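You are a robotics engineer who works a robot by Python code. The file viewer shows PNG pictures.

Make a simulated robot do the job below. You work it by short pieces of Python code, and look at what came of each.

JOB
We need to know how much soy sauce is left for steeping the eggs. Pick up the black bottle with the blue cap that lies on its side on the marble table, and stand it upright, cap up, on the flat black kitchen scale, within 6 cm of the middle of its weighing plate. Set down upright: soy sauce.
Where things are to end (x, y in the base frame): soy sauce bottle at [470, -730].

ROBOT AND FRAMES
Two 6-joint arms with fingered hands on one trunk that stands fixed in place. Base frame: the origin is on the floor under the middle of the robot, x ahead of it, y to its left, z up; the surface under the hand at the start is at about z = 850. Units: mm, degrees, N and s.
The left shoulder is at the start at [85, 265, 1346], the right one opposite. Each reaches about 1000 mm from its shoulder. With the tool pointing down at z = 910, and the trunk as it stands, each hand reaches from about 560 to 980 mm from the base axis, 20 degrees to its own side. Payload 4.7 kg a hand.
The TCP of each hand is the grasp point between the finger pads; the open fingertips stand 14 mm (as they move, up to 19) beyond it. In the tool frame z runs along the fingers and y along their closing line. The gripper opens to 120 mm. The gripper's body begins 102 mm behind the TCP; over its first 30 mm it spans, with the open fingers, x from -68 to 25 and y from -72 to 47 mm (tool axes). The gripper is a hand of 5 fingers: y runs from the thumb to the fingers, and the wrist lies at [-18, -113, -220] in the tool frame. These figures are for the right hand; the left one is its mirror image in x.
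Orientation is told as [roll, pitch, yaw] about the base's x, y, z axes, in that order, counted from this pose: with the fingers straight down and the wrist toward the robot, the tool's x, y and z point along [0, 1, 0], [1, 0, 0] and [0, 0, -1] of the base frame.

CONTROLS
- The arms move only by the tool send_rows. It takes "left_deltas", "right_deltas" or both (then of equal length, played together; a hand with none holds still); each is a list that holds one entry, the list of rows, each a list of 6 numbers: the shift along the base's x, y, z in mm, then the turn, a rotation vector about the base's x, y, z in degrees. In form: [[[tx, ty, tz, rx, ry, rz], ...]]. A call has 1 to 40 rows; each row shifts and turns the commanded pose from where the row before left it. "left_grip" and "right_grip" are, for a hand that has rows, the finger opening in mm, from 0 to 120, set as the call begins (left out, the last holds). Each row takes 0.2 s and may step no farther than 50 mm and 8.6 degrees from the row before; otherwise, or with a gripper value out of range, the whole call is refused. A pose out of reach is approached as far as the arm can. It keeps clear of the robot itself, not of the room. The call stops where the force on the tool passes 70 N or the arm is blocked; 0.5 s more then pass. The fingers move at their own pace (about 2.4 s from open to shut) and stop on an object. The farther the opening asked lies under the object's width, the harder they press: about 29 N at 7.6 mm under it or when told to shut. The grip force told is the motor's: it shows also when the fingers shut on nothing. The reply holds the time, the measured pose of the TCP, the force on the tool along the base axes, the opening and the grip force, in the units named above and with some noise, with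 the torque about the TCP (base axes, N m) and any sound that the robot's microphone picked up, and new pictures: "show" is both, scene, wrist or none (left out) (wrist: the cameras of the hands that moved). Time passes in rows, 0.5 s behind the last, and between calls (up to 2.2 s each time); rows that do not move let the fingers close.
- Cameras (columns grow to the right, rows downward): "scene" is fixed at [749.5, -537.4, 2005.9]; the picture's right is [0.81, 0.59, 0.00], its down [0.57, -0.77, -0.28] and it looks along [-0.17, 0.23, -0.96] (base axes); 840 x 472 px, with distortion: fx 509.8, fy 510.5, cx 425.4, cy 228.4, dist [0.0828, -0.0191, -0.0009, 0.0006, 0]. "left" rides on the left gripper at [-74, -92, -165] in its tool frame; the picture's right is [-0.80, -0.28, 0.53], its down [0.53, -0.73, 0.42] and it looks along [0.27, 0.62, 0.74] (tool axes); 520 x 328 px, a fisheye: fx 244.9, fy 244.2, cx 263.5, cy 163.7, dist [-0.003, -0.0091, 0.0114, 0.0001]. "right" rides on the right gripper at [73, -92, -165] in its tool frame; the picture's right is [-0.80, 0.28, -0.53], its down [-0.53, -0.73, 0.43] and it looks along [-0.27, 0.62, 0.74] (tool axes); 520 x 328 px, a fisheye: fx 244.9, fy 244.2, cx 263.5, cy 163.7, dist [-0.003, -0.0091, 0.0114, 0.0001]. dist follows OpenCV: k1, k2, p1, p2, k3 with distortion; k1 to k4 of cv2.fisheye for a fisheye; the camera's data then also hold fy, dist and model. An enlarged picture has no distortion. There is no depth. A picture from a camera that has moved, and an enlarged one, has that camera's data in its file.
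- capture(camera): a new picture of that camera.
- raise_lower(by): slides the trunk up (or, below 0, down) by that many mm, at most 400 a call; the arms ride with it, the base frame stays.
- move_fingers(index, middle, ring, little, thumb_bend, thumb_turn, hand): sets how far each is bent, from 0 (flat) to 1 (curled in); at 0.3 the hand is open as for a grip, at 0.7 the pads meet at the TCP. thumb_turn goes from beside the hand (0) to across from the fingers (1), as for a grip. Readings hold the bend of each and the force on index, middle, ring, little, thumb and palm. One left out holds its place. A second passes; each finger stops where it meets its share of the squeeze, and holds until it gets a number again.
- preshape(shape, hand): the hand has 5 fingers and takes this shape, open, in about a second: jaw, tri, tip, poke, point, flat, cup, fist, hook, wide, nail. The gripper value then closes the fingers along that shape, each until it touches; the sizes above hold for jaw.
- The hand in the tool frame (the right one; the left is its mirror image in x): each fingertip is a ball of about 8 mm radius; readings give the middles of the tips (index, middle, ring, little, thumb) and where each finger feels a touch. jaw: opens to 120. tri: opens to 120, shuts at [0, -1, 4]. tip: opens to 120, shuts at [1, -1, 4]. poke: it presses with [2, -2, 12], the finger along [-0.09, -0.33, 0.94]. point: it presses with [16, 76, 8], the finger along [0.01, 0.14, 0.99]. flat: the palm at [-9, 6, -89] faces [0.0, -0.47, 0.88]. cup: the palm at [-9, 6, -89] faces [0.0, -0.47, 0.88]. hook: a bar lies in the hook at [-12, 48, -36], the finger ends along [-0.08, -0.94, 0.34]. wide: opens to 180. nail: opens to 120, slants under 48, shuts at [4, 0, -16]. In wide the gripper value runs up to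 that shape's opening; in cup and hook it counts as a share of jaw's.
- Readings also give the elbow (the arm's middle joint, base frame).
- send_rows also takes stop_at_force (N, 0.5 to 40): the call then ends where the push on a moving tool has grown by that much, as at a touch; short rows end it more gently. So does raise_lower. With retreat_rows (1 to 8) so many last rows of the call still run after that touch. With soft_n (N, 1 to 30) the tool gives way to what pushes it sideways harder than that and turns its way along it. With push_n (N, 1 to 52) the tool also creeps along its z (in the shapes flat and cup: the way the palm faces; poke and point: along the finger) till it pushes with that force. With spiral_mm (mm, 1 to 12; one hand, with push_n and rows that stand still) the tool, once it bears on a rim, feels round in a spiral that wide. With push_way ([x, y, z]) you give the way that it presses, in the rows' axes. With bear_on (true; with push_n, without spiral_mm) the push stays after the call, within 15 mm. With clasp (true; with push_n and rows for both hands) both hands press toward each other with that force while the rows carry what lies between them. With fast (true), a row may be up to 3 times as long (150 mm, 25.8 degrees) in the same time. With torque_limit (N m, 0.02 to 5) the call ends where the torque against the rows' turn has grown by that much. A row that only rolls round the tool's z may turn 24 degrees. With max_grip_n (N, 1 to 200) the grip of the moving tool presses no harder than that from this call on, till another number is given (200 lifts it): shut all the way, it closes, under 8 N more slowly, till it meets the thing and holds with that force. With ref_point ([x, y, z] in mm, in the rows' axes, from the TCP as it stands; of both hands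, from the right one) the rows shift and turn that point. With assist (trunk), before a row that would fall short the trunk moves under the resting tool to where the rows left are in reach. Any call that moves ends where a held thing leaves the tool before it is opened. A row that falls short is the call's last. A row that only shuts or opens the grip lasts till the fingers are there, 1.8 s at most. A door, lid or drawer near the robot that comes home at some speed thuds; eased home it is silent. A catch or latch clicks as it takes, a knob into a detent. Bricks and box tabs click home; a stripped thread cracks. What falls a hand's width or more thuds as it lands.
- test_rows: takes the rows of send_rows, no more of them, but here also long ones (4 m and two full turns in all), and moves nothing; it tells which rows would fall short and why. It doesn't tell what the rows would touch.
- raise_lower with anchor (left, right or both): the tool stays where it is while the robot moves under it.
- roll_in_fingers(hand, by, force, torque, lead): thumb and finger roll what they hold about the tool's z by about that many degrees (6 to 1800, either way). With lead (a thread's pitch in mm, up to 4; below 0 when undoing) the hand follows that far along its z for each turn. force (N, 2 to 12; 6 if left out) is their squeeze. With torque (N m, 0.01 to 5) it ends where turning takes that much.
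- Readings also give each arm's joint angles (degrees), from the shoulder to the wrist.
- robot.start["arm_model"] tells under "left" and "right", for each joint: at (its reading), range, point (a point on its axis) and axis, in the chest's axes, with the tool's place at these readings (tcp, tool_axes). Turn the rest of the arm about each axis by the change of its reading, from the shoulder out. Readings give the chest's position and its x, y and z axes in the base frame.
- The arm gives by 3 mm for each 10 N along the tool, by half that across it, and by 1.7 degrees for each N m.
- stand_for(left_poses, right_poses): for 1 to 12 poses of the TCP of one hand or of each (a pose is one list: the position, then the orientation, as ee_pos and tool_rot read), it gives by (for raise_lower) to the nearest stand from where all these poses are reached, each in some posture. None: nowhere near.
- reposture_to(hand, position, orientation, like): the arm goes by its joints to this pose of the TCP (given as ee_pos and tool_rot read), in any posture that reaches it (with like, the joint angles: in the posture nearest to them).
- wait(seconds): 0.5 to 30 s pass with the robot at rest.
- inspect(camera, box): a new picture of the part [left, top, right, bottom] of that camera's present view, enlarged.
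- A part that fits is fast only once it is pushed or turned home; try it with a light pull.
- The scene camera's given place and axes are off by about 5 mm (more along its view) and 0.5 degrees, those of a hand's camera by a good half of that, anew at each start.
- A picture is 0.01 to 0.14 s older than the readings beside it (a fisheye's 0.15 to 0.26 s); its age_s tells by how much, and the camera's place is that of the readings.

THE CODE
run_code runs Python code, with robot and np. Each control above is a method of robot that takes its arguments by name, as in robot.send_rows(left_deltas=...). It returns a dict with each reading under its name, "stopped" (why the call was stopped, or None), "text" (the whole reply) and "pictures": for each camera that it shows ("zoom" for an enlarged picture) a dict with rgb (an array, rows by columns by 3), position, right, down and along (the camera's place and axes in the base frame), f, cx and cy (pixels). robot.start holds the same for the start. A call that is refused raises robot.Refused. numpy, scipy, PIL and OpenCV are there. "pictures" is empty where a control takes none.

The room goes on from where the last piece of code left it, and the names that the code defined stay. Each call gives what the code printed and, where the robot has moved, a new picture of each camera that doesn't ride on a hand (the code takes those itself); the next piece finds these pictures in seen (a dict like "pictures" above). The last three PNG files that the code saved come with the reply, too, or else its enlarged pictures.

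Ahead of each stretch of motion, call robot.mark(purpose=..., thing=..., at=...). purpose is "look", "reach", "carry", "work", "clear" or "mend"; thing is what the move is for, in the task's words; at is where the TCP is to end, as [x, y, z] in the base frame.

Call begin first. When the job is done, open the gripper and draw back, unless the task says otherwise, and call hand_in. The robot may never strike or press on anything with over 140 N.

Request:
begin()

```text
The code runs in /workdir/runs/start0.
t: 0.0
left_ee_pos: [729.5, 265.9, 1087.8]
left_tool_rot: [0.0, 0.1, 0.0]
left_ft_force: [0.2, 0.4, 0.1]
left_wrist_torque: [0.01, -0.03, 0.0]
left_gripper_width: 119.6
left_grasp_force: 0.0
left_shape: jaw
left_bend: [0.3, 0.3, 0.3, 0.3, 0.3, 0.97]
left_finger forces: [0.0, 0.0, 0.1, 0.0, 0.1, 0.1]
left_fingertips: [[-6.5, 68.3, 4.0], [13.4, 68.3, 4.9], [33.1, 68.9, 0.1], [51.4, 67.0, -22.0], [0.2, -68.9, 2.8]]
left_joint angles: [43.0, 18.4, 0.0, 102.6, 15.6, -106.6, 15.0]
left_elbow: [398.1, 359.3, 1069.3]
right_ee_pos: [456.4, -497.0, 1088.5]
right_tool_rot: [0.1, 0.2, 0.0]
right_ft_force: [-0.1, 0.0, 0.1]
right_wrist_torque: [0.01, 0.02, -0.03]
right_gripper_width: 119.5
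right_grasp_force: 0.1
right_shape: jaw
right_bend: [0.3, 0.3, 0.3, 0.3, 0.3, 0.97]
right_finger forces: [0.1, 0.0, 0.0, 0.1, 0.1, 0.0]
right_fingertips: [[7.8, 67.7, 3.7], [-13.0, 68.7, 5.6], [-33.4, 69.1, 0.5], [-51.2, 66.5, -22.0], [-0.1, -69.4, 2.3]]
right_joint angles: [-17.1, 103.0, 0.0, 132.9, 54.8, -44.0, 59.4]
right_elbow: [86.9, -683.7, 1428.6]
trunk travel left (down, up): [-816.0, 124.0]
chest position: [5.1, -1.9, 1339.8]
chest axes: [[1.0, 0.0002, -0.0035], [-0.0002, 1.0, 0.0014], [0.0035, -0.0014, 1.0]]
at 0 s; pictures: scene
```

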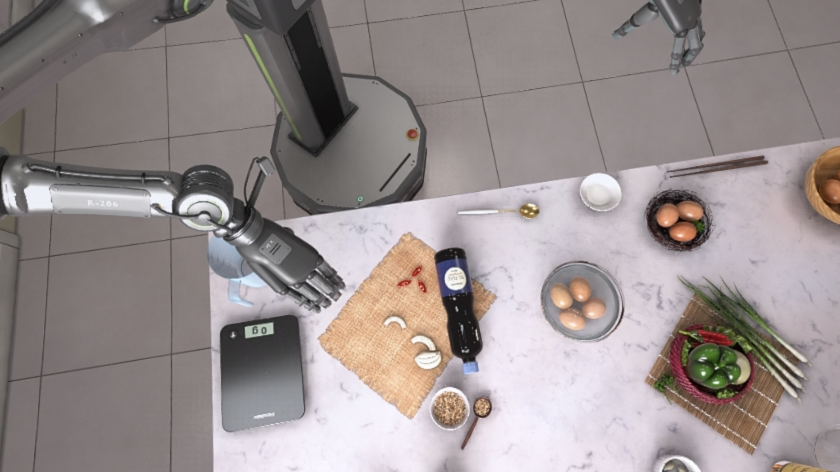

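```python
import numpy as np, cv2
from PIL import Image
print(robot.start.keys())
print(robot.start['text'] if 'text' in robot.start else '')
print(robot.start['arm_model'])
p=robot.start['pictures']['scene']
print({k:v for k,v in p.items() if k!='rgb'})
z1=robot.inspect(camera='scene',box=[380,220,540,400])
z2=robot.inspect(camera='scene',box=[180,210,380,450])
print({k:v for k,v in z1['pictures']['zoom'].items() if k!='rgb'}, z1['pictures']['zoom']['rgb'].shape)
r=robot.capture(camera='right')
print({k:v for k,v in r['pictures']['right'].items() if k!='rgb'})
Image.fromarray(z1['pictures']['zoom']['rgb']).save('z1.png')
Image.fromarray(z2['pictures']['zoom']['rgb']).save('z2.png')
Image.fromarray(r['pictures']['right']['rgb']).save('r0.png')
```

```text
dict_keys(['stopped', 'text', 't', 'left_ee_pos', 'left_tool_rot', 'left_ft_force', 'left_wrist_torque', 'left_gripper_width', 'left_grasp_force', 'left_shape', 'left_bend', 'left_finger forces', 'left_fingertips', 'left_joint angles', 'left_elbow', 'right_ee_pos', 'right_tool_rot', 'right_ft_force', 'right_wrist_torque', 'right_gripper_width', 'right_grasp_force', 'right_shape', 'right_bend', 'right_finger forces', 'right_fingertips', 'right_joint angles', 'right_elbow', 'trunk travel left (down, up)', 'chest position', 'chest axes', 'pictures', 'arm_model'])
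t: 0.0
left_ee_pos: [729.5, 265.9, 1087.8]
left_tool_rot: [0.0, 0.1, 0.0]
left_ft_force: [0.2, 0.4, 0.1]
left_wrist_torque: [0.01, -0.03, 0.0]
left_gripper_width: 119.6
left_grasp_force: 0.0
left_shape: jaw
left_bend: [0.3, 0.3, 0.3, 0.3, 0.3, 0.97]
left_finger forces: [0.0, 0.0, 0.1, 0.0, 0.1, 0.1]
left_fingertips: [[-6.5, 68.3, 4.0], [13.4, 68.3, 4.9], [33.1, 68.9, 0.1], [51.4, 67.0, -22.0], [0.2, -68.9, 2.8]]
left_joint angles: [43.0, 18.4, 0.0, 102.6, 15.6, -106.6, 15.0]
left_elbow: [398.1, 359.3, 1069.3]
right_ee_pos: [456.4, -497.0, 1088.5]
right_tool_rot: [0.1, 0.2, 0.0]
right_ft_force: [-0.1, 0.0, 0.1]
right_wrist_torque: [0.01, 0.02, -0.03]
right_gripper_width: 119.5
right_grasp_force: 0.1
right_shape: jaw
right_bend: [0.3, 0.3, 0.3, 0.3, 0.3, 0.97]
right_finger forces: [0.1, 0.0, 0.0, 0.1, 0.1, 0.0]
right_fingertips: [[7.8, 67.7, 3.7], [-13.0, 68.7, 5.6], [-33.4, 69.1, 0.5], [-51.2, 66.5, -22.0], [-0.1, -69.4, 2.3]]
right_joint angles: [-17.1, 103.0, 0.0, 132.9, 54.8, -44.0, 59.4]
right_elbow: [86.9, -683.7, 1428.6]
trunk travel left (down, up): [-816.0, 124.0]
chest position: [5.1, -1.9, 1339.8]
chest axes: [[1.0, 0.0002, -0.0035], [-0.0002, 1.0, 0.0014], [0.0035, -0.0014, 1.0]]
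{'left': {'at': [43.04, 18.43, 0.0, 102.59, 15.58, -106.59, 15.05], 'range': [[-66.0, 170.0], [-23.0, 147.0], [0.0, 0.0], [2.0, 144.0], [-164.0, 164.0], [-115.0, 115.0], [-172.0, 172.0]], 'point': [[65.3, 193.1, 0.3], [80.5, 266.9, 6.0], [168.2, 297.1, -82.3], [396.5, 361.1, -267.2], [481.9, 341.3, -202.0], [606.4, 286.5, -27.0], [639.8, 286.3, -70.7]], 'axis': [[0.001, -0.9558, -0.2942], [0.7285, -0.2008, 0.6549], [0.0, 0.0, 0.0], [0.0159, -0.9509, -0.3092], [-0.5618, 0.2473, -0.7895], [-0.2069, -0.9659, -0.1554], [-0.6072, 0.0022, 0.7945]], 'slides': [False, False, False, False, False, False, False], 'tcp': [721.3, 268.0, -246.5], 'tool_axes': [[0.0006, 1.0, -0.0023], [1.0, -0.0006, 0.0068], [0.0068, -0.0023, -1.0]]}, 'right': {'at': [-17.05, 102.99, 0.0, 132.94, 54.75, -44.05, 59.42], 'range': [[-66.0, 170.0], [-23.0, 147.0], [0.0, 0.0], [2.0, 144.0], [-164.0, 164.0], [-115.0, 115.0], [-172.0, 172.0]], 'point': [[65.3, -189.4, 0.8], [58.7, -264.7, 1.9], [55.9, -389.3, 31.2], [80.2, -683.0, 90.8], [175.5, -645.4, 52.7], [334.2, -512.6, -26.9], [367.4, -512.6, -70.6]], 'axis': [[-0.001, -0.9549, 0.2969], [-0.957, 0.0871, 0.2767], [0.0, 0.0, 0.0], [0.2892, 0.2132, 0.9332], [0.7157, 0.5992, -0.3587], [0.686, -0.5072, 0.5217], [0.6053, 0.0001, -0.796]], 'slides': [False, False, False, False, False, False, False], 'tcp': [448.5, -494.8, -246.7], 'tool_axes': [[-0.0014, 1.0, -0.001], [1.0, 0.0014, 0.0044], [0.0044, -0.001, -1.0]]}}
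{'position': array([ 749.5, -537.4, 2005.9]), 'right': array([0.8052, 0.593 , 0.    ]), 'down': array([ 0.5689, -0.7725, -0.2819]), 'along': array([-0.1672,  0.227 , -0.9594]), 'f': 509.8, 'cx': 425.4, 'cy': 228.4, 'fy': 510.5, 'dist': array([ 0.0828, -0.0191, -0.0009,  0.0006,  0.    ]), 'model': 'radial', 'age_s': 0.091}
{'position': array([ 749.5, -537.4, 2005.9]), 'right': array([0.8052, 0.593 , 0.    ]), 'down': array([ 0.5689, -0.7725, -0.2819]), 'along': array([-0.1672,  0.227 , -0.9594]), 'f': 1356.7, 'cx': 328.5, 'cy': 22.1, 'age_s': 0.091} (475, 840, 3)
{'position': array([ 364.9, -425.3, 1254.3]), 'right': array([ 0.2814, -0.8048,  0.5226]), 'down': array([-0.733 , -0.5318, -0.4242]), 'along': array([ 0.6194, -0.2636, -0.7396]), 'f': 244.9, 'cx': 263.5, 'cy': 163.7, 'fy': 244.2, 'dist': array([-0.003 , -0.0091,  0.0114,  0.0001]), 'model': 'fisheye', 'age_s': 0.172}
at 0 s; pictures: z1.png, z2.png, r0.png
```

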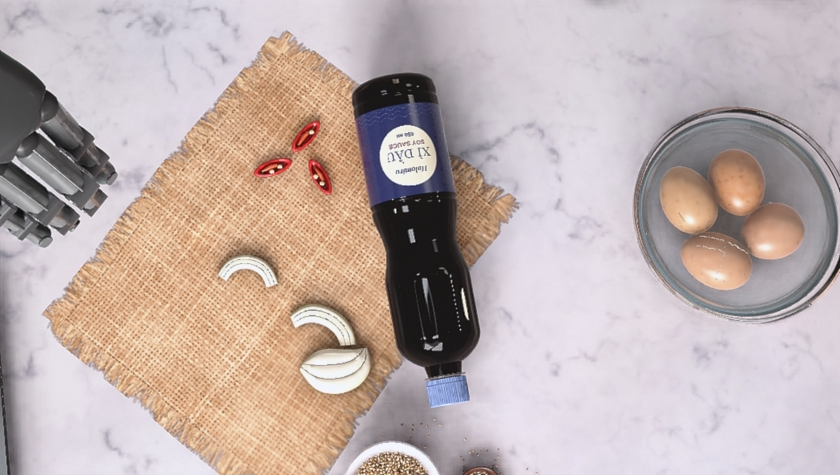

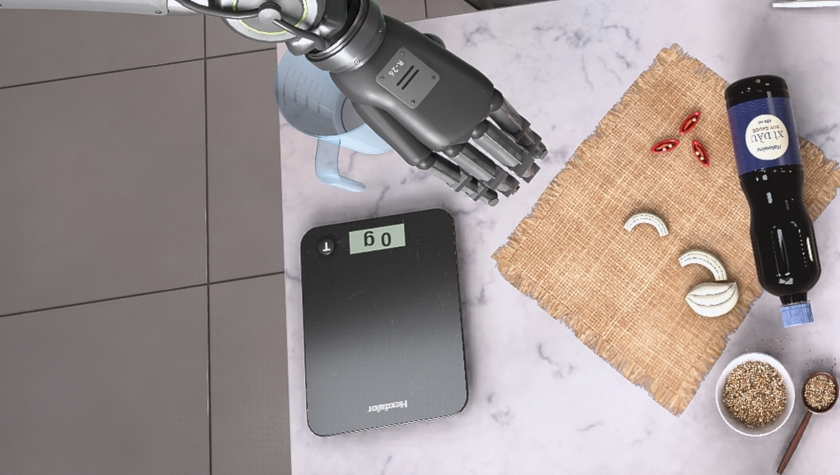

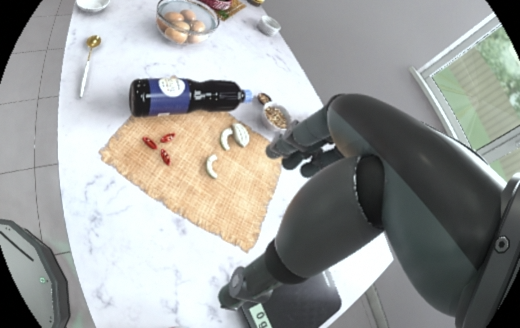

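```python
def ray(p,u,v):
    f=p['f']; fy=p.get('fy',f)
    if 'dist' in p and p.get('model')=='radial':
        K=np.array([[f,0,p['cx']],[0,fy,p['cy']],[0,0,1]])
        x,y=cv2.undistortPoints(np.array([[[u,v]]],float),K,np.array(p['dist']))[0,0]
    elif p.get('model')=='fisheye':
        K=np.array([[f,0,p['cx']],[0,fy,p['cy']],[0,0,1]])
        x,y=cv2.fisheye.undistortPoints(np.array([[[u,v]]],float),K,np.array(p['dist']))[0,0]
    else:
        x=(u-p['cx'])/f; y=(v-p['cy'])/fy
    d=x*np.array(p['right'])+y*np.array(p['down'])+np.array(p['along'])
    return np.array(p['position'],float), d/np.linalg.norm(d)
def onz(p,u,v,z):
    o,d=ray(p,u,v); return o+d*(z-o[2])/d[2]
def tri(*rs):
    A=np.zeros((3,3));b=np.zeros(3)
    for o,d in rs:
        M=np.eye(3)-np.outer(d,d);A+=M;b+=M@o
    X=np.linalg.solve(A,b)
    return X,[np.linalg.norm(np.cross(X-o,d)) for o,d in rs]
def proj(p,X):
    X=np.atleast_2d(np.array(X,float))-p['position']
    c=np.stack([X@p['right'],X@p['down'],X@p['along']],1)
    f=p['f']; fy=p.get('fy',f)
    K=np.array([[f,0,p['cx']],[0,fy,p['cy']],[0,0,1]])
    if p.get('model')=='radial':
        return cv2.projectPoints(c,np.zeros(3),np.zeros(3),K,np.array(p['dist']))[0][:,0]
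    if p.get('model')=='fisheye':
        r=np.hypot(c[:,0],c[:,1]); th=np.arctan2(r,c[:,2]); k=p['dist']
        td=th*(1+k[0]*th**2+k[1]*th**4+k[2]*th**6+k[3]*th**8)
        return np.stack([f*td*c[:,0]/r+p['cx'],fy*td*c[:,1]/r+p['cy']],1)
    return np.stack([f*c[:,0]/c[:,2]+p['cx'],fy*c[:,1]/c[:,2]+p['cy']],1)
Z1=z1['pictures']['zoom'];Z2=z2['pictures']['zoom'];R0=r['pictures']['right'];S0=robot.start['pictures']['scene']
z3=robot.inspect(camera='right',box=[110,55,290,165]);Z3=z3['pictures']['zoom']
print({k:v for k,v in Z3.items() if k!='rgb'},Z3['rgb'].shape)
z4=robot.inspect(camera='scene',box=[400,240,520,385]);Z4=z4['pictures']['zoom']
z5=robot.inspect(camera='right',box=[200,220,400,328]);Z5=z5['pictures']['zoom']
for n,Z in (('z3',Z3),('z4',Z4),('z5',Z5)): Image.fromarray(Z['rgb']).save(n+'.png')
```

```text
{'position': array([ 364.9, -425.3, 1254.3]), 'right': array([ 0.2814, -0.8048,  0.5226]), 'down': array([-0.733 , -0.5318, -0.4242]), 'along': array([ 0.6194, -0.2636, -0.7396]), 'f': 572.2, 'cx': 453.0, 'cy': 418.8, 'age_s': 0.172} (520, 520, 3)
at 0 s; pictures: z3.png, z4.png, z5.png
```

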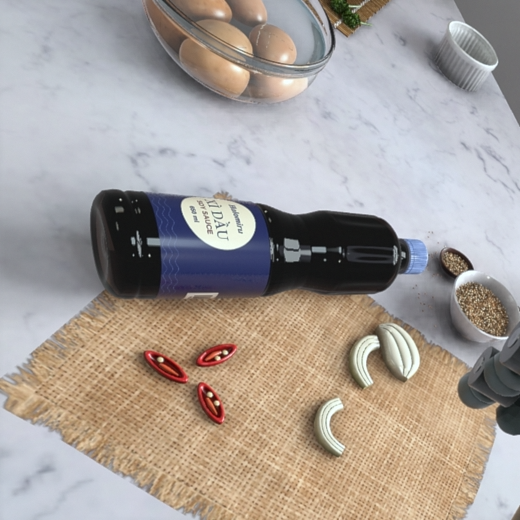

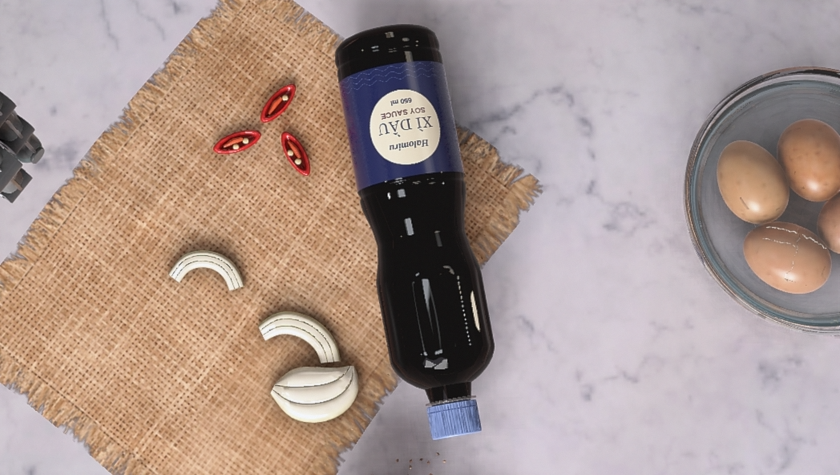

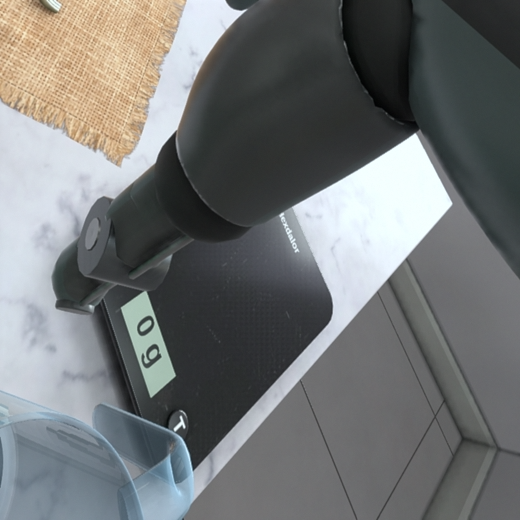

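```python
np.set_printoptions(precision=1,suppress=True)
print('chili a',tri(ray(Z4,278,103),ray(Z3,166,366)))
print('chili b',tri(ray(Z4,237,142),ray(Z3,211,402)))
print('chili c',tri(ray(Z4,295,153),ray(Z3,217,354)))
print('label',tri(ray(Z4,405,126),ray(Z3,218,221)))
print('cap',tri(ray(Z4,454,418),ray(Z3,413,256)))
print('mat corner',tri(ray(Z2,494,260),ray(Z5,120,165)))
print('T',tri(ray(Z2,326,246),ray(Z5,178,423)))
print('disp c1',tri(ray(Z2,349,231),ray(Z5,151,397)))
print('disp c2',tri(ray(Z2,351,254),ray(Z5,176,375)))
print('disp c3',tri(ray(Z2,405,246),ray(Z5,146,291)))
print('logo',tri(ray(Z2,388,407),ray(Z5,289,232)))
for z in (870,880):
  print([onz(Z2,*q,z) for q in [(300,226),(451,207),(469,410),(309,438)]])
for q in [(386,38),(410,182),(440,362),(457,436)]:
  print(onz(Z4,*q,885))
print('widths',np.linalg.norm(onz(Z4,338,80,885)-onz(Z4,443,63,885)),np.linalg.norm(onz(Z4,358,192,885)-onz(Z4,465,175,885)),np.linalg.norm(onz(Z4,378,253,885)-onz(Z4,466,238,885)),np.linalg.norm(onz(Z4,386,345,885)-onz(Z4,493,330,885)))
print('table edge',[onz(S0,*q,850) for q in [(208,235),(213,470),(300,216),(500,188),(830,139)]])
```

```text
chili a (array([ 593. , -352.5,  851.8]), [np.float64(6.174706259553316), np.float64(6.17470625955308)])
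chili b (array([ 586.8, -391.7,  850.1]), [np.float64(5.728017777490232), np.float64(5.7280177774902015)])
chili c (array([ 623.9, -374.3,  852.9]), [np.float64(5.805797279737724), np.float64(5.805797279737661)])
label (array([ 678., -327.,  920.]), [np.float64(5.2896553059461215), np.float64(5.2896553059461455)])
cap (array([ 812.1, -459.4,  891.1]), [np.float64(3.105117665451603), np.float64(3.105117665451607)])
mat corner (array([ 508.1, -611.6,  833.4]), [np.float64(0.8696146792785292), np.float64(0.8696146792787868)])
T (array([ 352.1, -709.9,  858.6]), [np.float64(1.858503715780566), np.float64(1.8585037157804485)])
disp c1 (array([ 360.8, -683. ,  856.4]), [np.float64(2.008953566058072), np.float64(2.008953566058057)])
disp c2 (array([ 378.9, -700.7,  856.2]), [np.float64(2.474835335982331), np.float64(2.474835335982366)])
disp c3 (array([ 421.8, -658.5,  853.7]), [np.float64(1.1346881855702842), np.float64(1.1346881855703959)])
logo (array([ 519. , -795. ,  862.5]), [np.float64(2.208599829258565), np.float64(2.208599829258323)])
[array([ 320.2, -708.1,  870. ]), array([ 440.3, -593.9,  870. ]), array([ 592.5, -743.8,  870. ]), array([ 476.4, -863.3,  870. ])]
[array([ 324. , -706.6,  880. ]), array([ 443. , -593.4,  880. ]), array([ 593.9, -742. ,  880. ]), array([ 478.8, -860.4,  880. ])]
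[ 630.5 -283.6  885. ]
[ 701.1 -354.6  885. ]
[ 784.6 -438.7  885. ]
[ 820.  -470.1  885. ]
widths 72.671175641548 72.62411482129225 59.231924179234234 70.58122301879013
table edge [array([ 150.9, -576.5,  850. ]), array([ 503.7, -929.8,  850. ]), array([ 290.7, -415.5,  850. ]), array([632.8, -75.5, 850. ]), array([1192.1,  484.6,  850. ])]
at 0 s; pictures: none, as the robot has not moved
```

```python
from scipy.spatial.transform import Rotation as Rot
B0=np.array([[0,1,0],[1,0,0],[0,0,-1]],float).T
def Rtool(rpy): return Rot.from_euler('xyz',rpy,degrees=True).as_matrix()@B0
def rpy_of(R): return Rot.from_matrix(R@B0.T).as_euler('xyz',degrees=True)
st=robot.start
def tips(st,h): return np.array(st[h+'_ee_pos'])+np.array(st[h+'_fingertips'])@Rtool(st[h+'_tool_rot']).T
def draw(Z,pts,rad=8):
    im=Z['rgb'].copy()
    for X in pts:
        u,v=proj(Z,X)[0]; d=(X-Z['position'])@Z['along']
        cv2.circle(im,(int(round(u*16)),int(round(v*16))),int(rad*Z['f']/d*16),(255,0,0),1,cv2.LINE_AA,4)
    return im
Za=robot.inspect(camera='scene',box=[270,250,370,325])['pictures']['zoom']
Zb=robot.inspect(camera='scene',box=[600,0,720,85])['pictures']['zoom']
Zc=robot.inspect(camera='scene',box=[190,215,290,320])['pictures']['zoom']
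Image.fromarray(draw(Za,tips(st,'right'))).save('a.png')
Image.fromarray(draw(Zb,tips(st,'left'))).save('b.png')
Image.fromarray(Zc['rgb']).save('c.png')
```

```text
at 0 s; pictures: a.png, b.png, c.png
```

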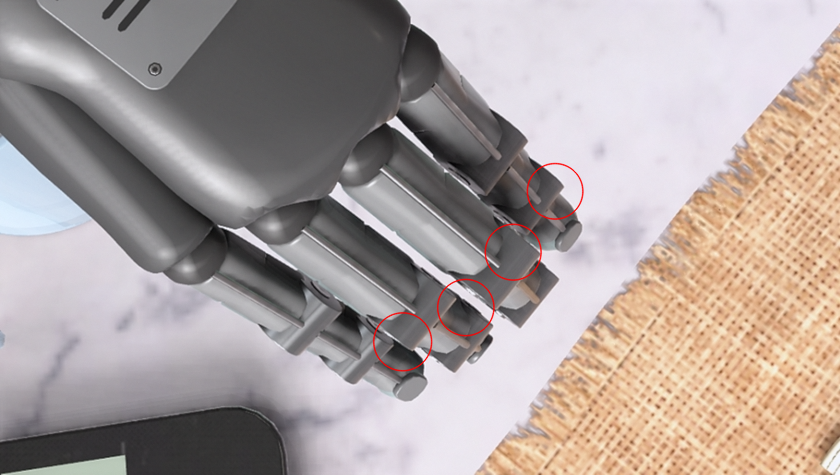

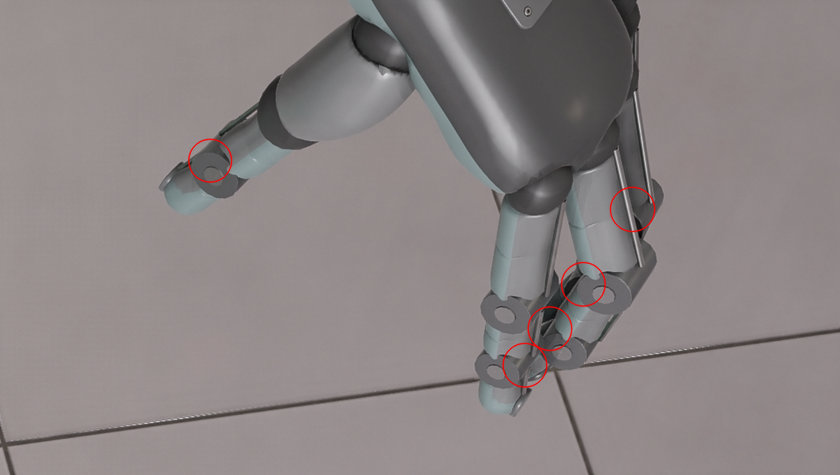

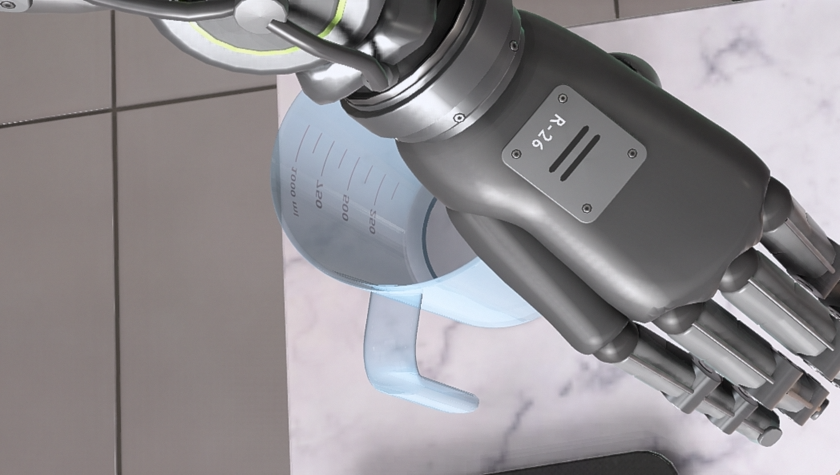

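```python
from scipy.optimize import least_squares
Zj=robot.inspect(camera='right',box=[110,240,290,328])['pictures']['zoom']
Image.fromarray(Zj['rgb']).save('j.png')
Image.fromarray(cv2.resize(R0['rgb'],None,fx=2,fy=2,interpolation=cv2.INTER_CUBIC)).save('r0.png')
def corr(p,c):
    q=dict(p); A=np.stack([p['right'],p['down'],p['along']],1)
    dR=Rot.from_rotvec(A@np.radians(c[3:])).as_matrix()
    q['position']=p['position']+A@c[:3]
    for k in('right','down','along'): q[k]=dR@p[k]
    return q
tr=tips(st,'right');tl=tips(st,'left')
known=[(Za,(558,226),tr[0]),(Za,(470,343),tr[2]),(Za,(403,378),tr[3]),(Zb,(187,191),tl[4]),(Zb,(500,395),tl[0])]
pairs=[(Z4,(278,103),Z3,(166,366),856),(Z4,(237,142),Z3,(211,402),856),(Z4,(295,153),Z3,(217,354),856),(Z4,(405,126),Z3,(218,221),None),(Z4,(454,418),Z3,(413,256),None),
(Z2,(326,246),Z5,(178,423),None),(Z2,(349,231),Z5,(151,397),None),(Z2,(351,254),Z5,(176,375),None),(Z2,(405,246),Z5,(146,291),None),(Z2,(388,407),Z5,(289,232),None)]
def res(x):
    cs,cr=x[:6],x[6:12]; out=list(cs/[4,4,7,.5,.5,.5])+list(cr/[3,3,3,.3,.3,.3])
    for Z,q,X in known:
        o,d=ray(corr(Z,cs),*q); out+=list(np.cross(X-o,d)/2)
    for Za_,qa,Zb_,qb,z in pairs:
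        X,e=tri(ray(corr(Za_,cs),*qa),ray(corr(Zb_,cr),*qb))
        o,d=ray(corr(Za_,cs),*qa); out+=list(np.cross(X-o,d)/1.0)
        if z: out.append((X[2]-z)/8)
    return np.array(out)
sol=least_squares(res,np.zeros(12)); CS,CR=sol.x[:6],sol.x[6:]
np.set_printoptions(precision=2,suppress=True)
print(CS,CR,sol.cost)
np.set_printoptions(precision=1,suppress=True)
for Za_,qa,Zb_,qb,z in pairs: print(tri(ray(corr(Za_,CS),*qa),ray(corr(Zb_,CR),*qb)))
print([onz(corr(Z2,CS),*q,872) for q in [(300,226),(451,207),(469,410),(309,438)]])
for q in [(386,38),(410,182),(440,362),(457,436)]:
  print(onz(corr(Z4,CS),*q,888))
```

```text
[-0.41 -1.6  -6.42  0.5   0.1   0.42] [-0.21  1.08  2.31  0.01 -0.03 -0.15] 3.3581894742628227
(array([ 588. , -349.4,  858.4]), [np.float64(0.3878897302766029), np.float64(0.3878897302764847)])
(array([ 581.3, -388.4,  858.8]), [np.float64(0.3943429822492671), np.float64(0.3943429822492001)])
(array([ 618.5, -371.1,  859.5]), [np.float64(0.44050491280961945), np.float64(0.4405049128094906)])
(array([ 673.7, -323.7,  922.4]), [np.float64(0.06874815074407276), np.float64(0.0687481507441269)])
(array([ 806.1, -455.9,  894.2]), [np.float64(0.39211837479416395), np.float64(0.39211837479432093)])
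(array([ 351.6, -696.3,  880. ]), [np.float64(0.740642058339849), np.float64(0.7406420583400927)])
(array([ 360.2, -669.9,  879.2]), [np.float64(0.07604305509653819), np.float64(0.07604305509653639)])
(array([ 377.4, -687.7,  877.2]), [np.float64(0.429535592783593), np.float64(0.4295355927836868)])
(array([ 418.8, -646.9,  874.7]), [np.float64(0.4461875908938599), np.float64(0.4461875908938578)])
(array([ 513.3, -783.4,  875.3]), [np.float64(0.630423171838483), np.float64(0.6304231718385228)])
[array([ 310.2, -698.4,  872. ]), array([ 431.7, -584.6,  872. ]), array([ 583.9, -736. ,  872. ]), array([ 466.5, -855. ,  872. ])]
[ 625.4 -274.1  888. ]
[ 695.9 -346.2  888. ]
[ 779.1 -431.4  888. ]
[ 814.3 -463.2  888. ]
at 0 s; pictures: j.png, r0.png
```

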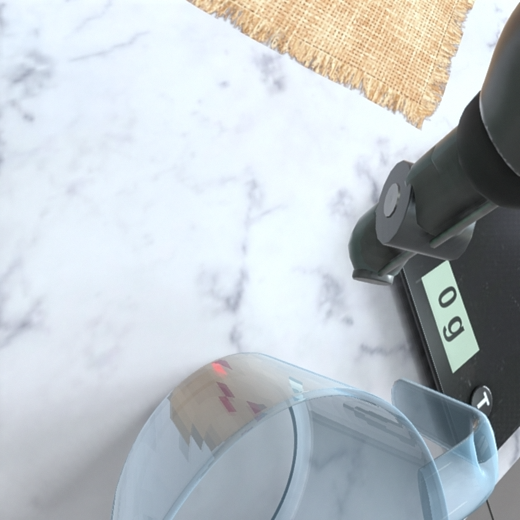

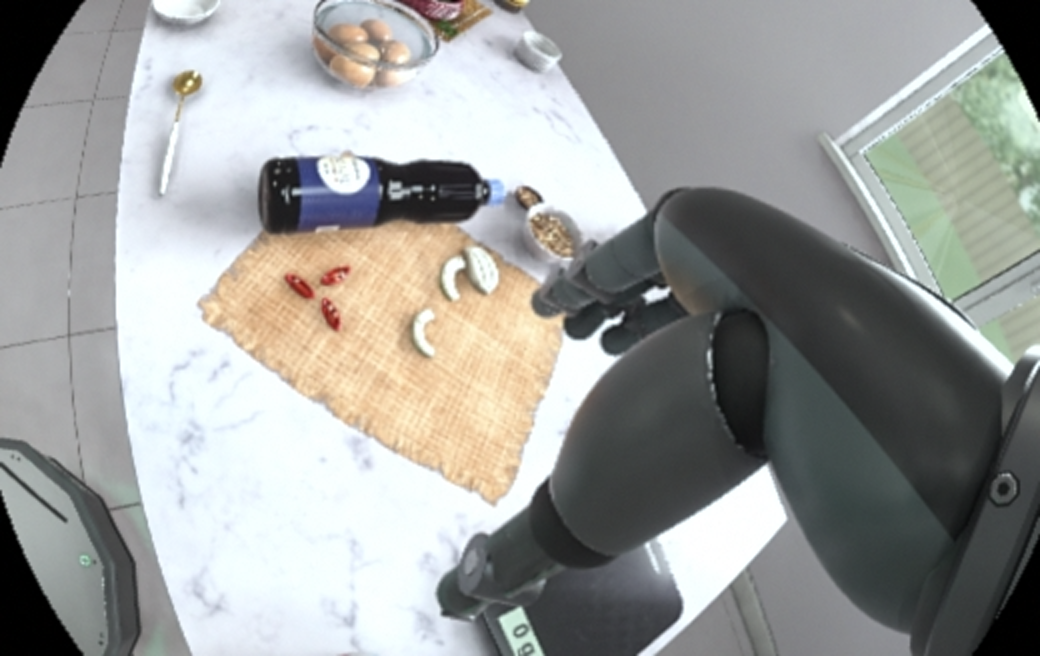

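```python
cZc,cZj,cZ4,cZ3=corr(Zc,CS),corr(Zj,CR),corr(Z4,CS),corr(Z3,CR)
rimA=[(272,180),(280,130),(298,95),(285,228),(320,268),(370,288),(420,285),(470,262)]
rimB=[(440,490),(425,445),(390,410),(340,396),(290,402),(240,432),(200,475),(170,518)]
def rr(x): return [np.linalg.norm(onz(Z,*q,x[2])[:2]-x[:2])-x[3] for Z,qs in((cZc,rimA),(cZj,rimB)) for q in qs]
s=least_squares(rr,[280,-570,1000,55]);print('jug rim',s.x,np.array(s.fun))
print('handle',tri(ray(cZc,476,403),ray(cZj,398,385)),tri(ray(cZc,385,385),ray(cZj,490,450)))
# bottle: silhouette tangent rays
silA=[((338,80),0),((443,63),0),((358,192),0),((465,175),0),((348,135),0),((454,120),0),((386,345),1),((493,330),1),((428,407),2),((477,400),2),((432,438),2),((481,430),2)]
silB=[((148,193),0),((157,297),0),((262,204),0),((266,295),0),((210,198),0),((210,297),0),((360,213),1),((360,294),1),((410,239),2),((410,274),2)]
def rb(x):
    P=np.array([700,x[0],x[1]]); a=np.array([np.cos(x[2]),np.sin(x[2]),x[3]]);a/=np.linalg.norm(a);out=[]
    for Z,qs in((cZ4,silA),(cZ3,silB)):
        for q,i in qs:
            o,d=ray(Z,*q);n=np.cross(a,d);n/=np.linalg.norm(n);out.append(abs((o-P)@n)-x[4+i])
    return out
s=least_squares(rb,[-350,888,-0.785,0,36,35,15]);x=s.x;print(x,np.degrees(x[2]),np.degrees(x[3]),np.array(s.fun))
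P0=np.array([700,x[0],x[1]]); AX=np.array([np.cos(x[2]),np.sin(x[2]),x[3]]);AX/=np.linalg.norm(AX)
def circ(s,r):
    u=np.cross(AX,[0,0,1]);u/=np.linalg.norm(u);v=np.cross(AX,u);t=np.linspace(0,2*np.pi,60)
    return P0+s*AX+r*(np.outer(np.cos(t),u)+np.outer(np.sin(t),v))
for n,Z in(('a',cZ4),('b',cZ3)):
    im=Z['rgb'].copy()
    for s_,r_ in[(-105,30),(-75,36),(0,36),(40,30),(100,35),(162,15)]:
        cv2.polylines(im,[(proj(Z,circ(s_,r_))*16).astype(np.int32)],True,(255,255,0),1,cv2.LINE_AA,4)
    Image.fromarray(im).save(n+'.png')
```

```text
jug rim [ 287.  -552.2 1002.7   58.2] [-0.3 -0.1  0.5 -0.5 -0.1  0.5  0.3 -0.  -0.1  0.9 -0.5 -1.2  0.3  0.7
  0.1 -0.4]
handle (array([ 346.5, -623.4,  894.1]), [np.float64(0.9466547770223249), np.float64(0.9466547770223576)]) (array([ 339.6, -634.3,  979. ]), [np.float64(0.0004235533762865073), np.float64(0.000423553376419055)])
[-349.9  892.1   -0.8   -0.    35.7   34.9   16. ] -44.70675594618856 -0.01862032779716693 [ 0.7  0.4  0.4  0.6  0.4  0.4  0.3  0.1 -0.6  0.5  0.4 -0.6 -0.5 -0.4
 -0.8 -1.1 -0.   0.  -0.  -0.4 -0.1  0.3]
at 0 s; pictures: a.png, b.png
```

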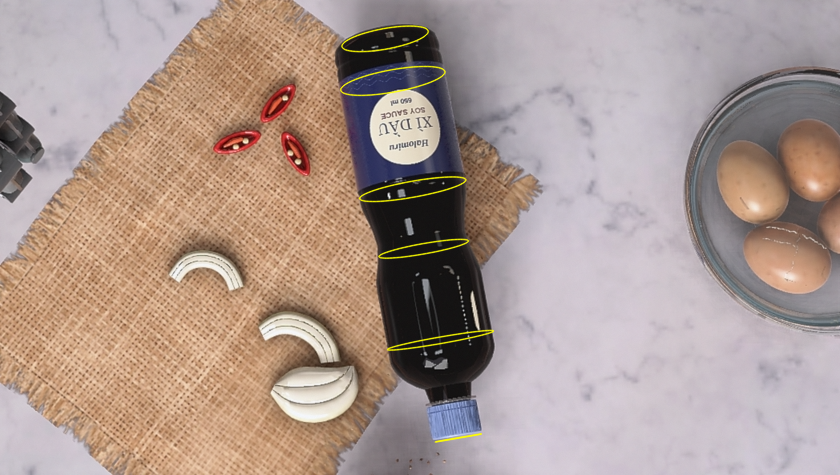

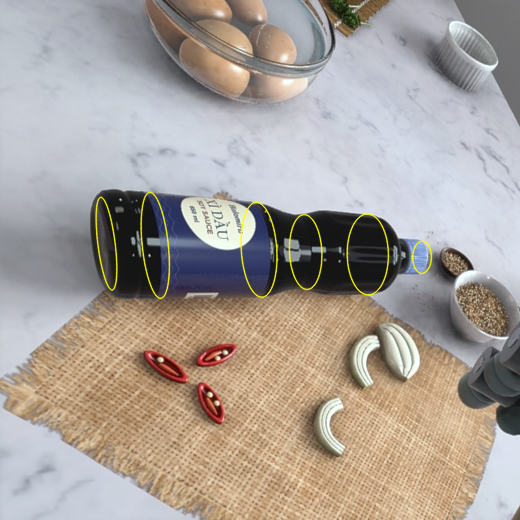

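```python
AM=st['arm_model']['right']
CH=np.array(st['chest position']);CA=np.array(st['chest axes']).T
q0=np.array(AM['at']);PT=np.array(AM['point']);AXS=np.array(AM['axis']);RNG=np.array(AM['range'])
def fk(q,dz=0):
    R=np.eye(3);t=np.zeros(3);pts=[]
    for i in range(7):
        pts.append(R@PT[i]+t)
        if i==2: continue
        a=AXS[i]/np.linalg.norm(AXS[i]);Ri=Rot.from_rotvec(a*np.radians(q[i]-q0[i])).as_matrix()
        t=R@(PT[i]-Ri@PT[i])+t;R=R@Ri
    p=R@np.array(AM['tcp'])+t;Rt=R@np.array(AM['tool_axes']).T
    o=CH+[0,0,dz]
    return CA@p+o,CA@Rt,np.array(pts)@CA.T+o
IDX=[0,1,3,4,5,6]
def ik(p,R,qi,dz=0):
    def f(x):
        q=np.zeros(7);q[IDX]=x;pp,RR,_=fk(q,dz)
        return np.r_[pp-p,300*Rot.from_matrix(RR@R.T).as_rotvec()]
    s=least_squares(f,np.clip(np.array(qi)[IDX],RNG[IDX,0]+.01,RNG[IDX,1]-.01),bounds=(RNG[IDX,0],RNG[IDX,1]))
    q=np.zeros(7);q[IDX]=s.x;return q,np.linalg.norm(s.fun)
print(fk(q0))
from scipy.spatial.transform import Slerp
def follow(poses,q,n=10,dz=0,verbose=True):
    for (pa,Ra),(pb,Rb) in zip(poses[:-1],poses[1:]):
        sl=Slerp([0,1],Rot.from_matrix([Ra,Rb]));worst=0
        for t in np.linspace(0,1,n+1)[1:]:
            q,e=ik(pa+(pb-pa)*t,sl(t).as_matrix(),q,dz);worst=max(worst,e)
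        if verbose: print(pb,'q',q,'err',round(worst,1),'elbow',fk(q,dz)[2][3],'wrist',fk(q,dz)[2][5])
    return q
pS=np.array(st['right_ee_pos']);RS=Rtool(st['right_tool_rot'])
G=np.array([703,-353,882.]);RG=Rtool([0,0,-134.7])
qg=follow([(pS,RS),(G+[0,0,120],RG),(G,RG)],q0,n=20)
def Rup(yaw,tilt=0):
    d=np.array([np.cos(np.radians(yaw)),np.sin(np.radians(yaw)),0]);x=np.array([0,0,1.]);y=np.cross(d,x)
    R=np.stack([x,y,d],1)
    return Rot.from_rotvec(y*np.radians(-tilt)).as_matrix()@R
for yaw in(-20,-45,-60,-75,-90):
    print(yaw);follow([(G,RG),(G+[0,0,100],RG),(np.array([470,-730,1060.]),Rup(yaw)),(np.array([470,-730,986.]),Rup(yaw))],qg,n=15)
```

```text
(array([ 452.8, -496.3, 1090.8]), array([[-0.,  1.,  0.],
       [ 1.,  0.,  0.],
       [ 0.,  0., -1.]]), array([[  70.4, -191.3, 1340.1],
       [  63.9, -266.6, 1341.1],
       [  61.2, -391.2, 1370.3],
       [  85.8, -685. , 1429.4],
       [ 180.9, -647.3, 1391. ],
       [ 339.3, -514.4, 1311. ],
       [ 372.4, -514.3, 1267.2]]))
[ 703. -353. 1002.] q [  78.1   13.8    0.     2.    -9.7 -111.8  133.3] err 115.5 elbow [ 516.  -253.8 1296. ] wrist [ 831.2 -261.2 1206.5]
[ 703. -353.  882.] q [  69.7   11.1    0.     2.    -9.5 -100.9  137.7] err 47.8 elbow [ 500.8 -253.7 1228.9] wrist [ 798.5 -259.6 1092.1]
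-20
[ 703. -353.  982.] q [  76.7   13.3    0.     2.    -9.5 -110.1  134.1] err 45.4 elbow [ 514.1 -253.7 1284.4] wrist [ 826.8 -260.8 1186.6]
[ 470. -730. 1060.] q [-15.3  48.2   0.  116.3 -40.4 -75.  172. ] err 300.9 elbow [  -0.8 -583.8 1060.8] wrist [ 321.1 -522.7 1056.9]
[ 470. -730.  986.] q [-14.9  41.1   0.  109.2 -45.3 -68.3 172. ] err 47.8 elbow [  -4.3 -546.  1023.8] wrist [ 321.7 -520.5 1001.2]
-45
[ 703. -353.  982.] q [  76.7   13.3    0.     2.    -9.5 -110.1  134.1] err 45.4 elbow [ 514.1 -253.7 1284.4] wrist [ 826.8 -260.8 1186.6]
[ 470. -730. 1060.] q [ -4.3  38.7   0.  109.1 -51.  -92.7 169.2] err 229.9 elbow [  71.2 -534.4 1006. ] wrist [ 394.4 -494.1 1042.2]
[ 470. -730.  986.] q [ -4.4  32.6   0.  101.4 -55.7 -87.5 172. ] err 17.9 elbow [  69.5 -497.4  979.4] wrist [ 397.1 -487.3  982.9]
-60
[ 703. -353.  982.] q [  76.7   13.3    0.     2.    -9.5 -110.1  134.1] err 45.4 elbow [ 514.1 -253.7 1284.4] wrist [ 826.8 -260.8 1186.6]
[ 470. -730. 1060.] q [   4.3   34.6    0.   101.3  -57.9 -104.5  166.1] err 186.9 elbow [ 135.2 -508.1  992.1] wrist [ 458.1 -482.6 1042.2]
[ 470. -730.  986.] q [  3.5  29.7   0.   93.2 -60.5 -99.7 172. ] err 12.9 elbow [ 129.7 -477.4  971.9] wrist [ 457.3 -478.6  978.8]
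-75
[ 703. -353.  982.] q [  76.7   13.3    0.     2.    -9.5 -110.1  134.1] err 45.4 elbow [ 514.1 -253.7 1284.4] wrist [ 826.8 -260.8 1186.6]
[ 470. -730. 1060.] q [  12.7   32.7    0.    90.2  -62.9 -115.   166.4] err 156.2 elbow [ 197.1 -492.6  997.9] wrist [ 521.9 -488.1 1040.7]
[ 470. -730.  986.] q [  11.6   28.8    0.    83.3  -62.8 -111.8  172. ] err 17.9 elbow [ 190.5 -467.9  980.7] wrist [ 517.9 -482.3  982.1]
-90
[ 703. -353.  982.] q [  76.7   13.3    0.     2.    -9.5 -110.1  134.1] err 45.4 elbow [ 514.1 -253.7 1284.4] wrist [ 826.8 -260.8 1186.6]
[ 470. -730. 1060.] q [  18.5   32.3    0.    74.9  -65.6 -115.   172. ] err 125.7 elbow [ 238.7 -485.5 1010.5] wrist [ 564.9 -517.2 1010.7]
[ 470. -730.  986.] q [  16.6   29.2    0.    73.2  -64.1 -115.   172. ] err 58.8 elbow [ 226.9 -467.3  993.9] wrist [ 552.1 -501.5  972.1]
at 0 s; pictures: none, as the robot has not moved
```

```python
import time
def rotm(a,th):
    K=np.array([[0,-a[2],a[1]],[a[2],0,-a[0]],[-a[1],a[0],0]]);return np.eye(3)+np.sin(th)*K+(1-np.cos(th))*K@K
AXN=np.array([a/np.linalg.norm(a) if np.linalg.norm(a)>0 else a for a in AXS])
TA=np.array(AM['tool_axes']).T;TC=np.array(AM['tcp'])
def fkj(q,dz=0):
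    R=np.eye(3);t=np.zeros(3);pts=[];ax=[]
    for i in range(7):
        pts.append(R@PT[i]+t);ax.append(R@AXN[i])
        if i==2: continue
        Ri=rotm(AXN[i],np.radians(q[i]-q0[i]));t=R@(PT[i]-Ri@PT[i])+t;R=R@Ri
    o=CH+[0,0,dz]
    return CA@(R@TC+t)+o,CA@R@TA,np.array(pts)@CA.T+o,np.array(ax)@CA.T
def ik(p,R,qi,dz=0,it=40):
    q=np.array(qi,float)
    for k in range(it):
        pp,RR,pts,ax=fkj(q,dz)
        e=np.r_[p-pp,300*Rot.from_matrix(R@RR.T).as_rotvec()]
        n=np.linalg.norm(e)
        if n<0.05: break
        J=np.stack([np.r_[np.cross(ax[i],pp-pts[i]),300*ax[i]] for i in IDX],1)
        dq=np.linalg.solve(J.T@J+np.eye(6)*(25+n*2),J.T@e)
        m=np.abs(dq).max()
        if m>0.4:dq*=0.4/m
        q[IDX]+=np.degrees(dq);q=np.clip(q,RNG[:,0],RNG[:,1])
    return q,n
rng=np.random.default_rng(0)
def allik(p,R,dz=0,N=25):
    S=[]
    for k in range(N):
        q,e=ik(p,R,rng.uniform(RNG[:,0],RNG[:,1]),dz)
        if e<1 and not any(np.abs(q-s).max()<3 for s in S): S.append(q)
    return S
RGi=Rtool([0,0,45.3])
print('inverted');qgi=follow([(pS,RS),(G+[0,0,120],RGi),(G,RGi)],q0,n=20)
def Rdn(yaw,tilt=0):
    d=np.array([np.cos(np.radians(yaw)),np.sin(np.radians(yaw)),0]);x=np.array([0,0,-1.]);y=np.cross(d,x)
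    return Rot.from_rotvec(y*np.radians(tilt)).as_matrix()@np.stack([x,y,d],1)
for yaw in(-60,-75,-90,-105,-120,-135,-150):
    print(yaw);follow([(G+[0,0,100],RGi),(np.array([470,-730,1060.]),Rdn(yaw)),(np.array([470,-730,986.]),Rdn(yaw))],qgi,n=20)
print('natural all')
for yaw in(0,-20,-45,-60):
    for s_ in allik(np.array([470,-730,986.]),Rup(yaw)): print(yaw,s_,fk(s_)[2][3],fk(s_)[2][5])
for dz in(0,-100,-200,-250):
  for phi in (0,10,20,30):
    R=Rot.from_rotvec(AX*np.radians(phi)).as_matrix()@RG
    print(dz,phi,R[:,2],allik(G,R,dz,12))
```

```text
inverted
[ 703. -353. 1002.] q [ 34.9  33.9   0.   87.2  56.8 -89.4 -30. ] err 0.0 elbow [ 343.6 -476.6 1077.4] wrist [ 636.  -446.2 1222.3]
[ 703. -353.  882.] q [ 29.4  28.2   0.   77.6  52.4 -79.1 -41. ] err 0.0 elbow [ 315.5 -447.1 1033.5] wrist [ 635.9 -446.2 1102.3]
-60
[ 470. -730. 1060.] q [-27.9  64.9   0.  114.7 -50.2 -40.1  23.8] err 0.0 elbow [ -45.8 -647.4 1179. ] wrist [ 261.7 -595.9 1077.9]
[ 470. -730.  986.] q [-24.2  52.7   0.  105.6 -63.1 -31.2  26.6] err 0.0 elbow [ -51.7 -600.7 1099.7] wrist [ 261.7 -595.9 1003.9]
-75
[ 470. -730. 1060.] q [-19.   55.8   0.  117.7 -38.7 -55.1   2.3] err 0.0 elbow [ -15.1 -617.2 1108.4] wrist [ 303.5 -546.6 1077.9]
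[ 470. -730.  986.] q [-17.8  45.4   0.  108.4 -49.9 -45.9   5.4] err 0.0 elbow [ -20.4 -568.3 1049.2] wrist [ 303.5 -546.5 1003.9]
-90
[ 470. -730. 1060.] q [ -9.5  46.9   0.  116.3 -39.5 -69.7  -9.6] err 0.0 elbow [  37.6 -578.7 1048.6] wrist [ 356.6 -509.7 1077.9]
[ 470. -730.  986.] q [-10.   38.6   0.  107.  -49.5 -60.7  -4.4] err 0.0 elbow [  29.8 -533.3 1007.4] wrist [ 356.6 -509.7 1003.9]
-105
[ 470. -730. 1060.] q [ -0.3  40.2   0.  110.8 -45.7 -82.  -15.6] err 0.0 elbow [ 100.8 -542.6 1014. ] wrist [ 417.5 -487.9 1077.9]
[ 470. -730.  986.] q [ -1.6  33.7   0.  101.6 -53.6 -74.2  -8.5] err 0.0 elbow [  90.7 -504.   984.3] wrist [ 417.5 -487.9 1003.9]
-120
[ 470. -730. 1060.] q [  8.4  36.3   0.  101.8 -52.7 -92.7 -17.4] err 0.0 elbow [ 164.3 -517.  1004.9] wrist [ 482.  -482.6 1077.9]
[ 470. -730.  986.] q [  6.9  31.1   0.   92.6 -58.1 -86.5  -8.8] err 0.0 elbow [ 155.  -485.1  981.2] wrist [ 481.9 -482.5 1003.9]
-135
[ 470. -730. 1060.] q [  16.6   34.8    0.    89.7  -58.1 -102.4  -16. ] err 0.0 elbow [ 224.  -502.6 1015.5] wrist [ 545.6 -494.1 1077.9]
[ 470. -730.  986.] q [ 15.5  30.4   0.   80.3 -60.8 -97.6  -6.5] err 0.0 elbow [ 218.5 -475.8  995.4] wrist [ 545.6 -494.1 1003.9]
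-150
[ 470. -730. 1060.] q [  24.8   35.     0.    74.9  -60.6 -111.2  -12. ] err 8.7 elbow [ 279.5 -495.9 1040.9] wrist [ 604.1 -521.7 1077.9]
[ 470. -730.  986.] q [  24.5   31.1    0.    64.3  -60.6 -107.1   -1.3] err 0.0 elbow [ 280.8 -472.1 1025. ] wrist [ 604.1 -521.7 1003.9]
natural all
0 [ -24.    50.3    0.    98.5  -62.7  -40.  -152.1] [ -54.8 -589.4 1086.1] [ 249.7 -616.6  968.1]
0 [-24.   50.3   0.   98.5 117.3  39.9  27.9] [ -54.8 -589.5 1086.3] [ 249.7 -616.6  968.2]
-20 [-17.2  41.6   0.  103.2 127.   60.9   7.4] [ -20.2 -547.9 1029.4] [ 301.8 -548.1  968.1]
-45 [ -4.7  32.4   0.   98.9 122.6  85.4  -3. ] [  66.9 -496.   978.5] [ 394.4 -494.1  968.1]
-60 [  3.6  29.4   0.   91.1 118.9  98.6  -4.5] [ 130.4 -475.9  971.2] [ 458.  -482.6  968.1]
0 0 [ 0.  0. -1.] []
0 10 [ 0.1  0.1 -1. ] []
0 20 [ 0.2  0.2 -0.9] []
0 30 [ 0.4  0.4 -0.9] []
-100 0 [ 0.  0. -1.] []
-100 10 [ 0.1  0.1 -1. ] []
-100 20 [ 0.2  0.2 -0.9] []
-100 30 [ 0.4  0.4 -0.9] []
-200 0 [ 0.  0. -1.] []
-200 10 [ 0.1  0.1 -1. ] []
-200 20 [ 0.2  0.2 -0.9] []
-200 30 [ 0.4  0.4 -0.9] []
-250 0 [ 0.  0. -1.] []
-250 10 [ 0.1  0.1 -1. ] []
-250 20 [ 0.2  0.2 -0.9] []
-250 30 [ 0.4  0.4 -0.9] []
at 0 s; pictures: none, as the robot has not moved
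```

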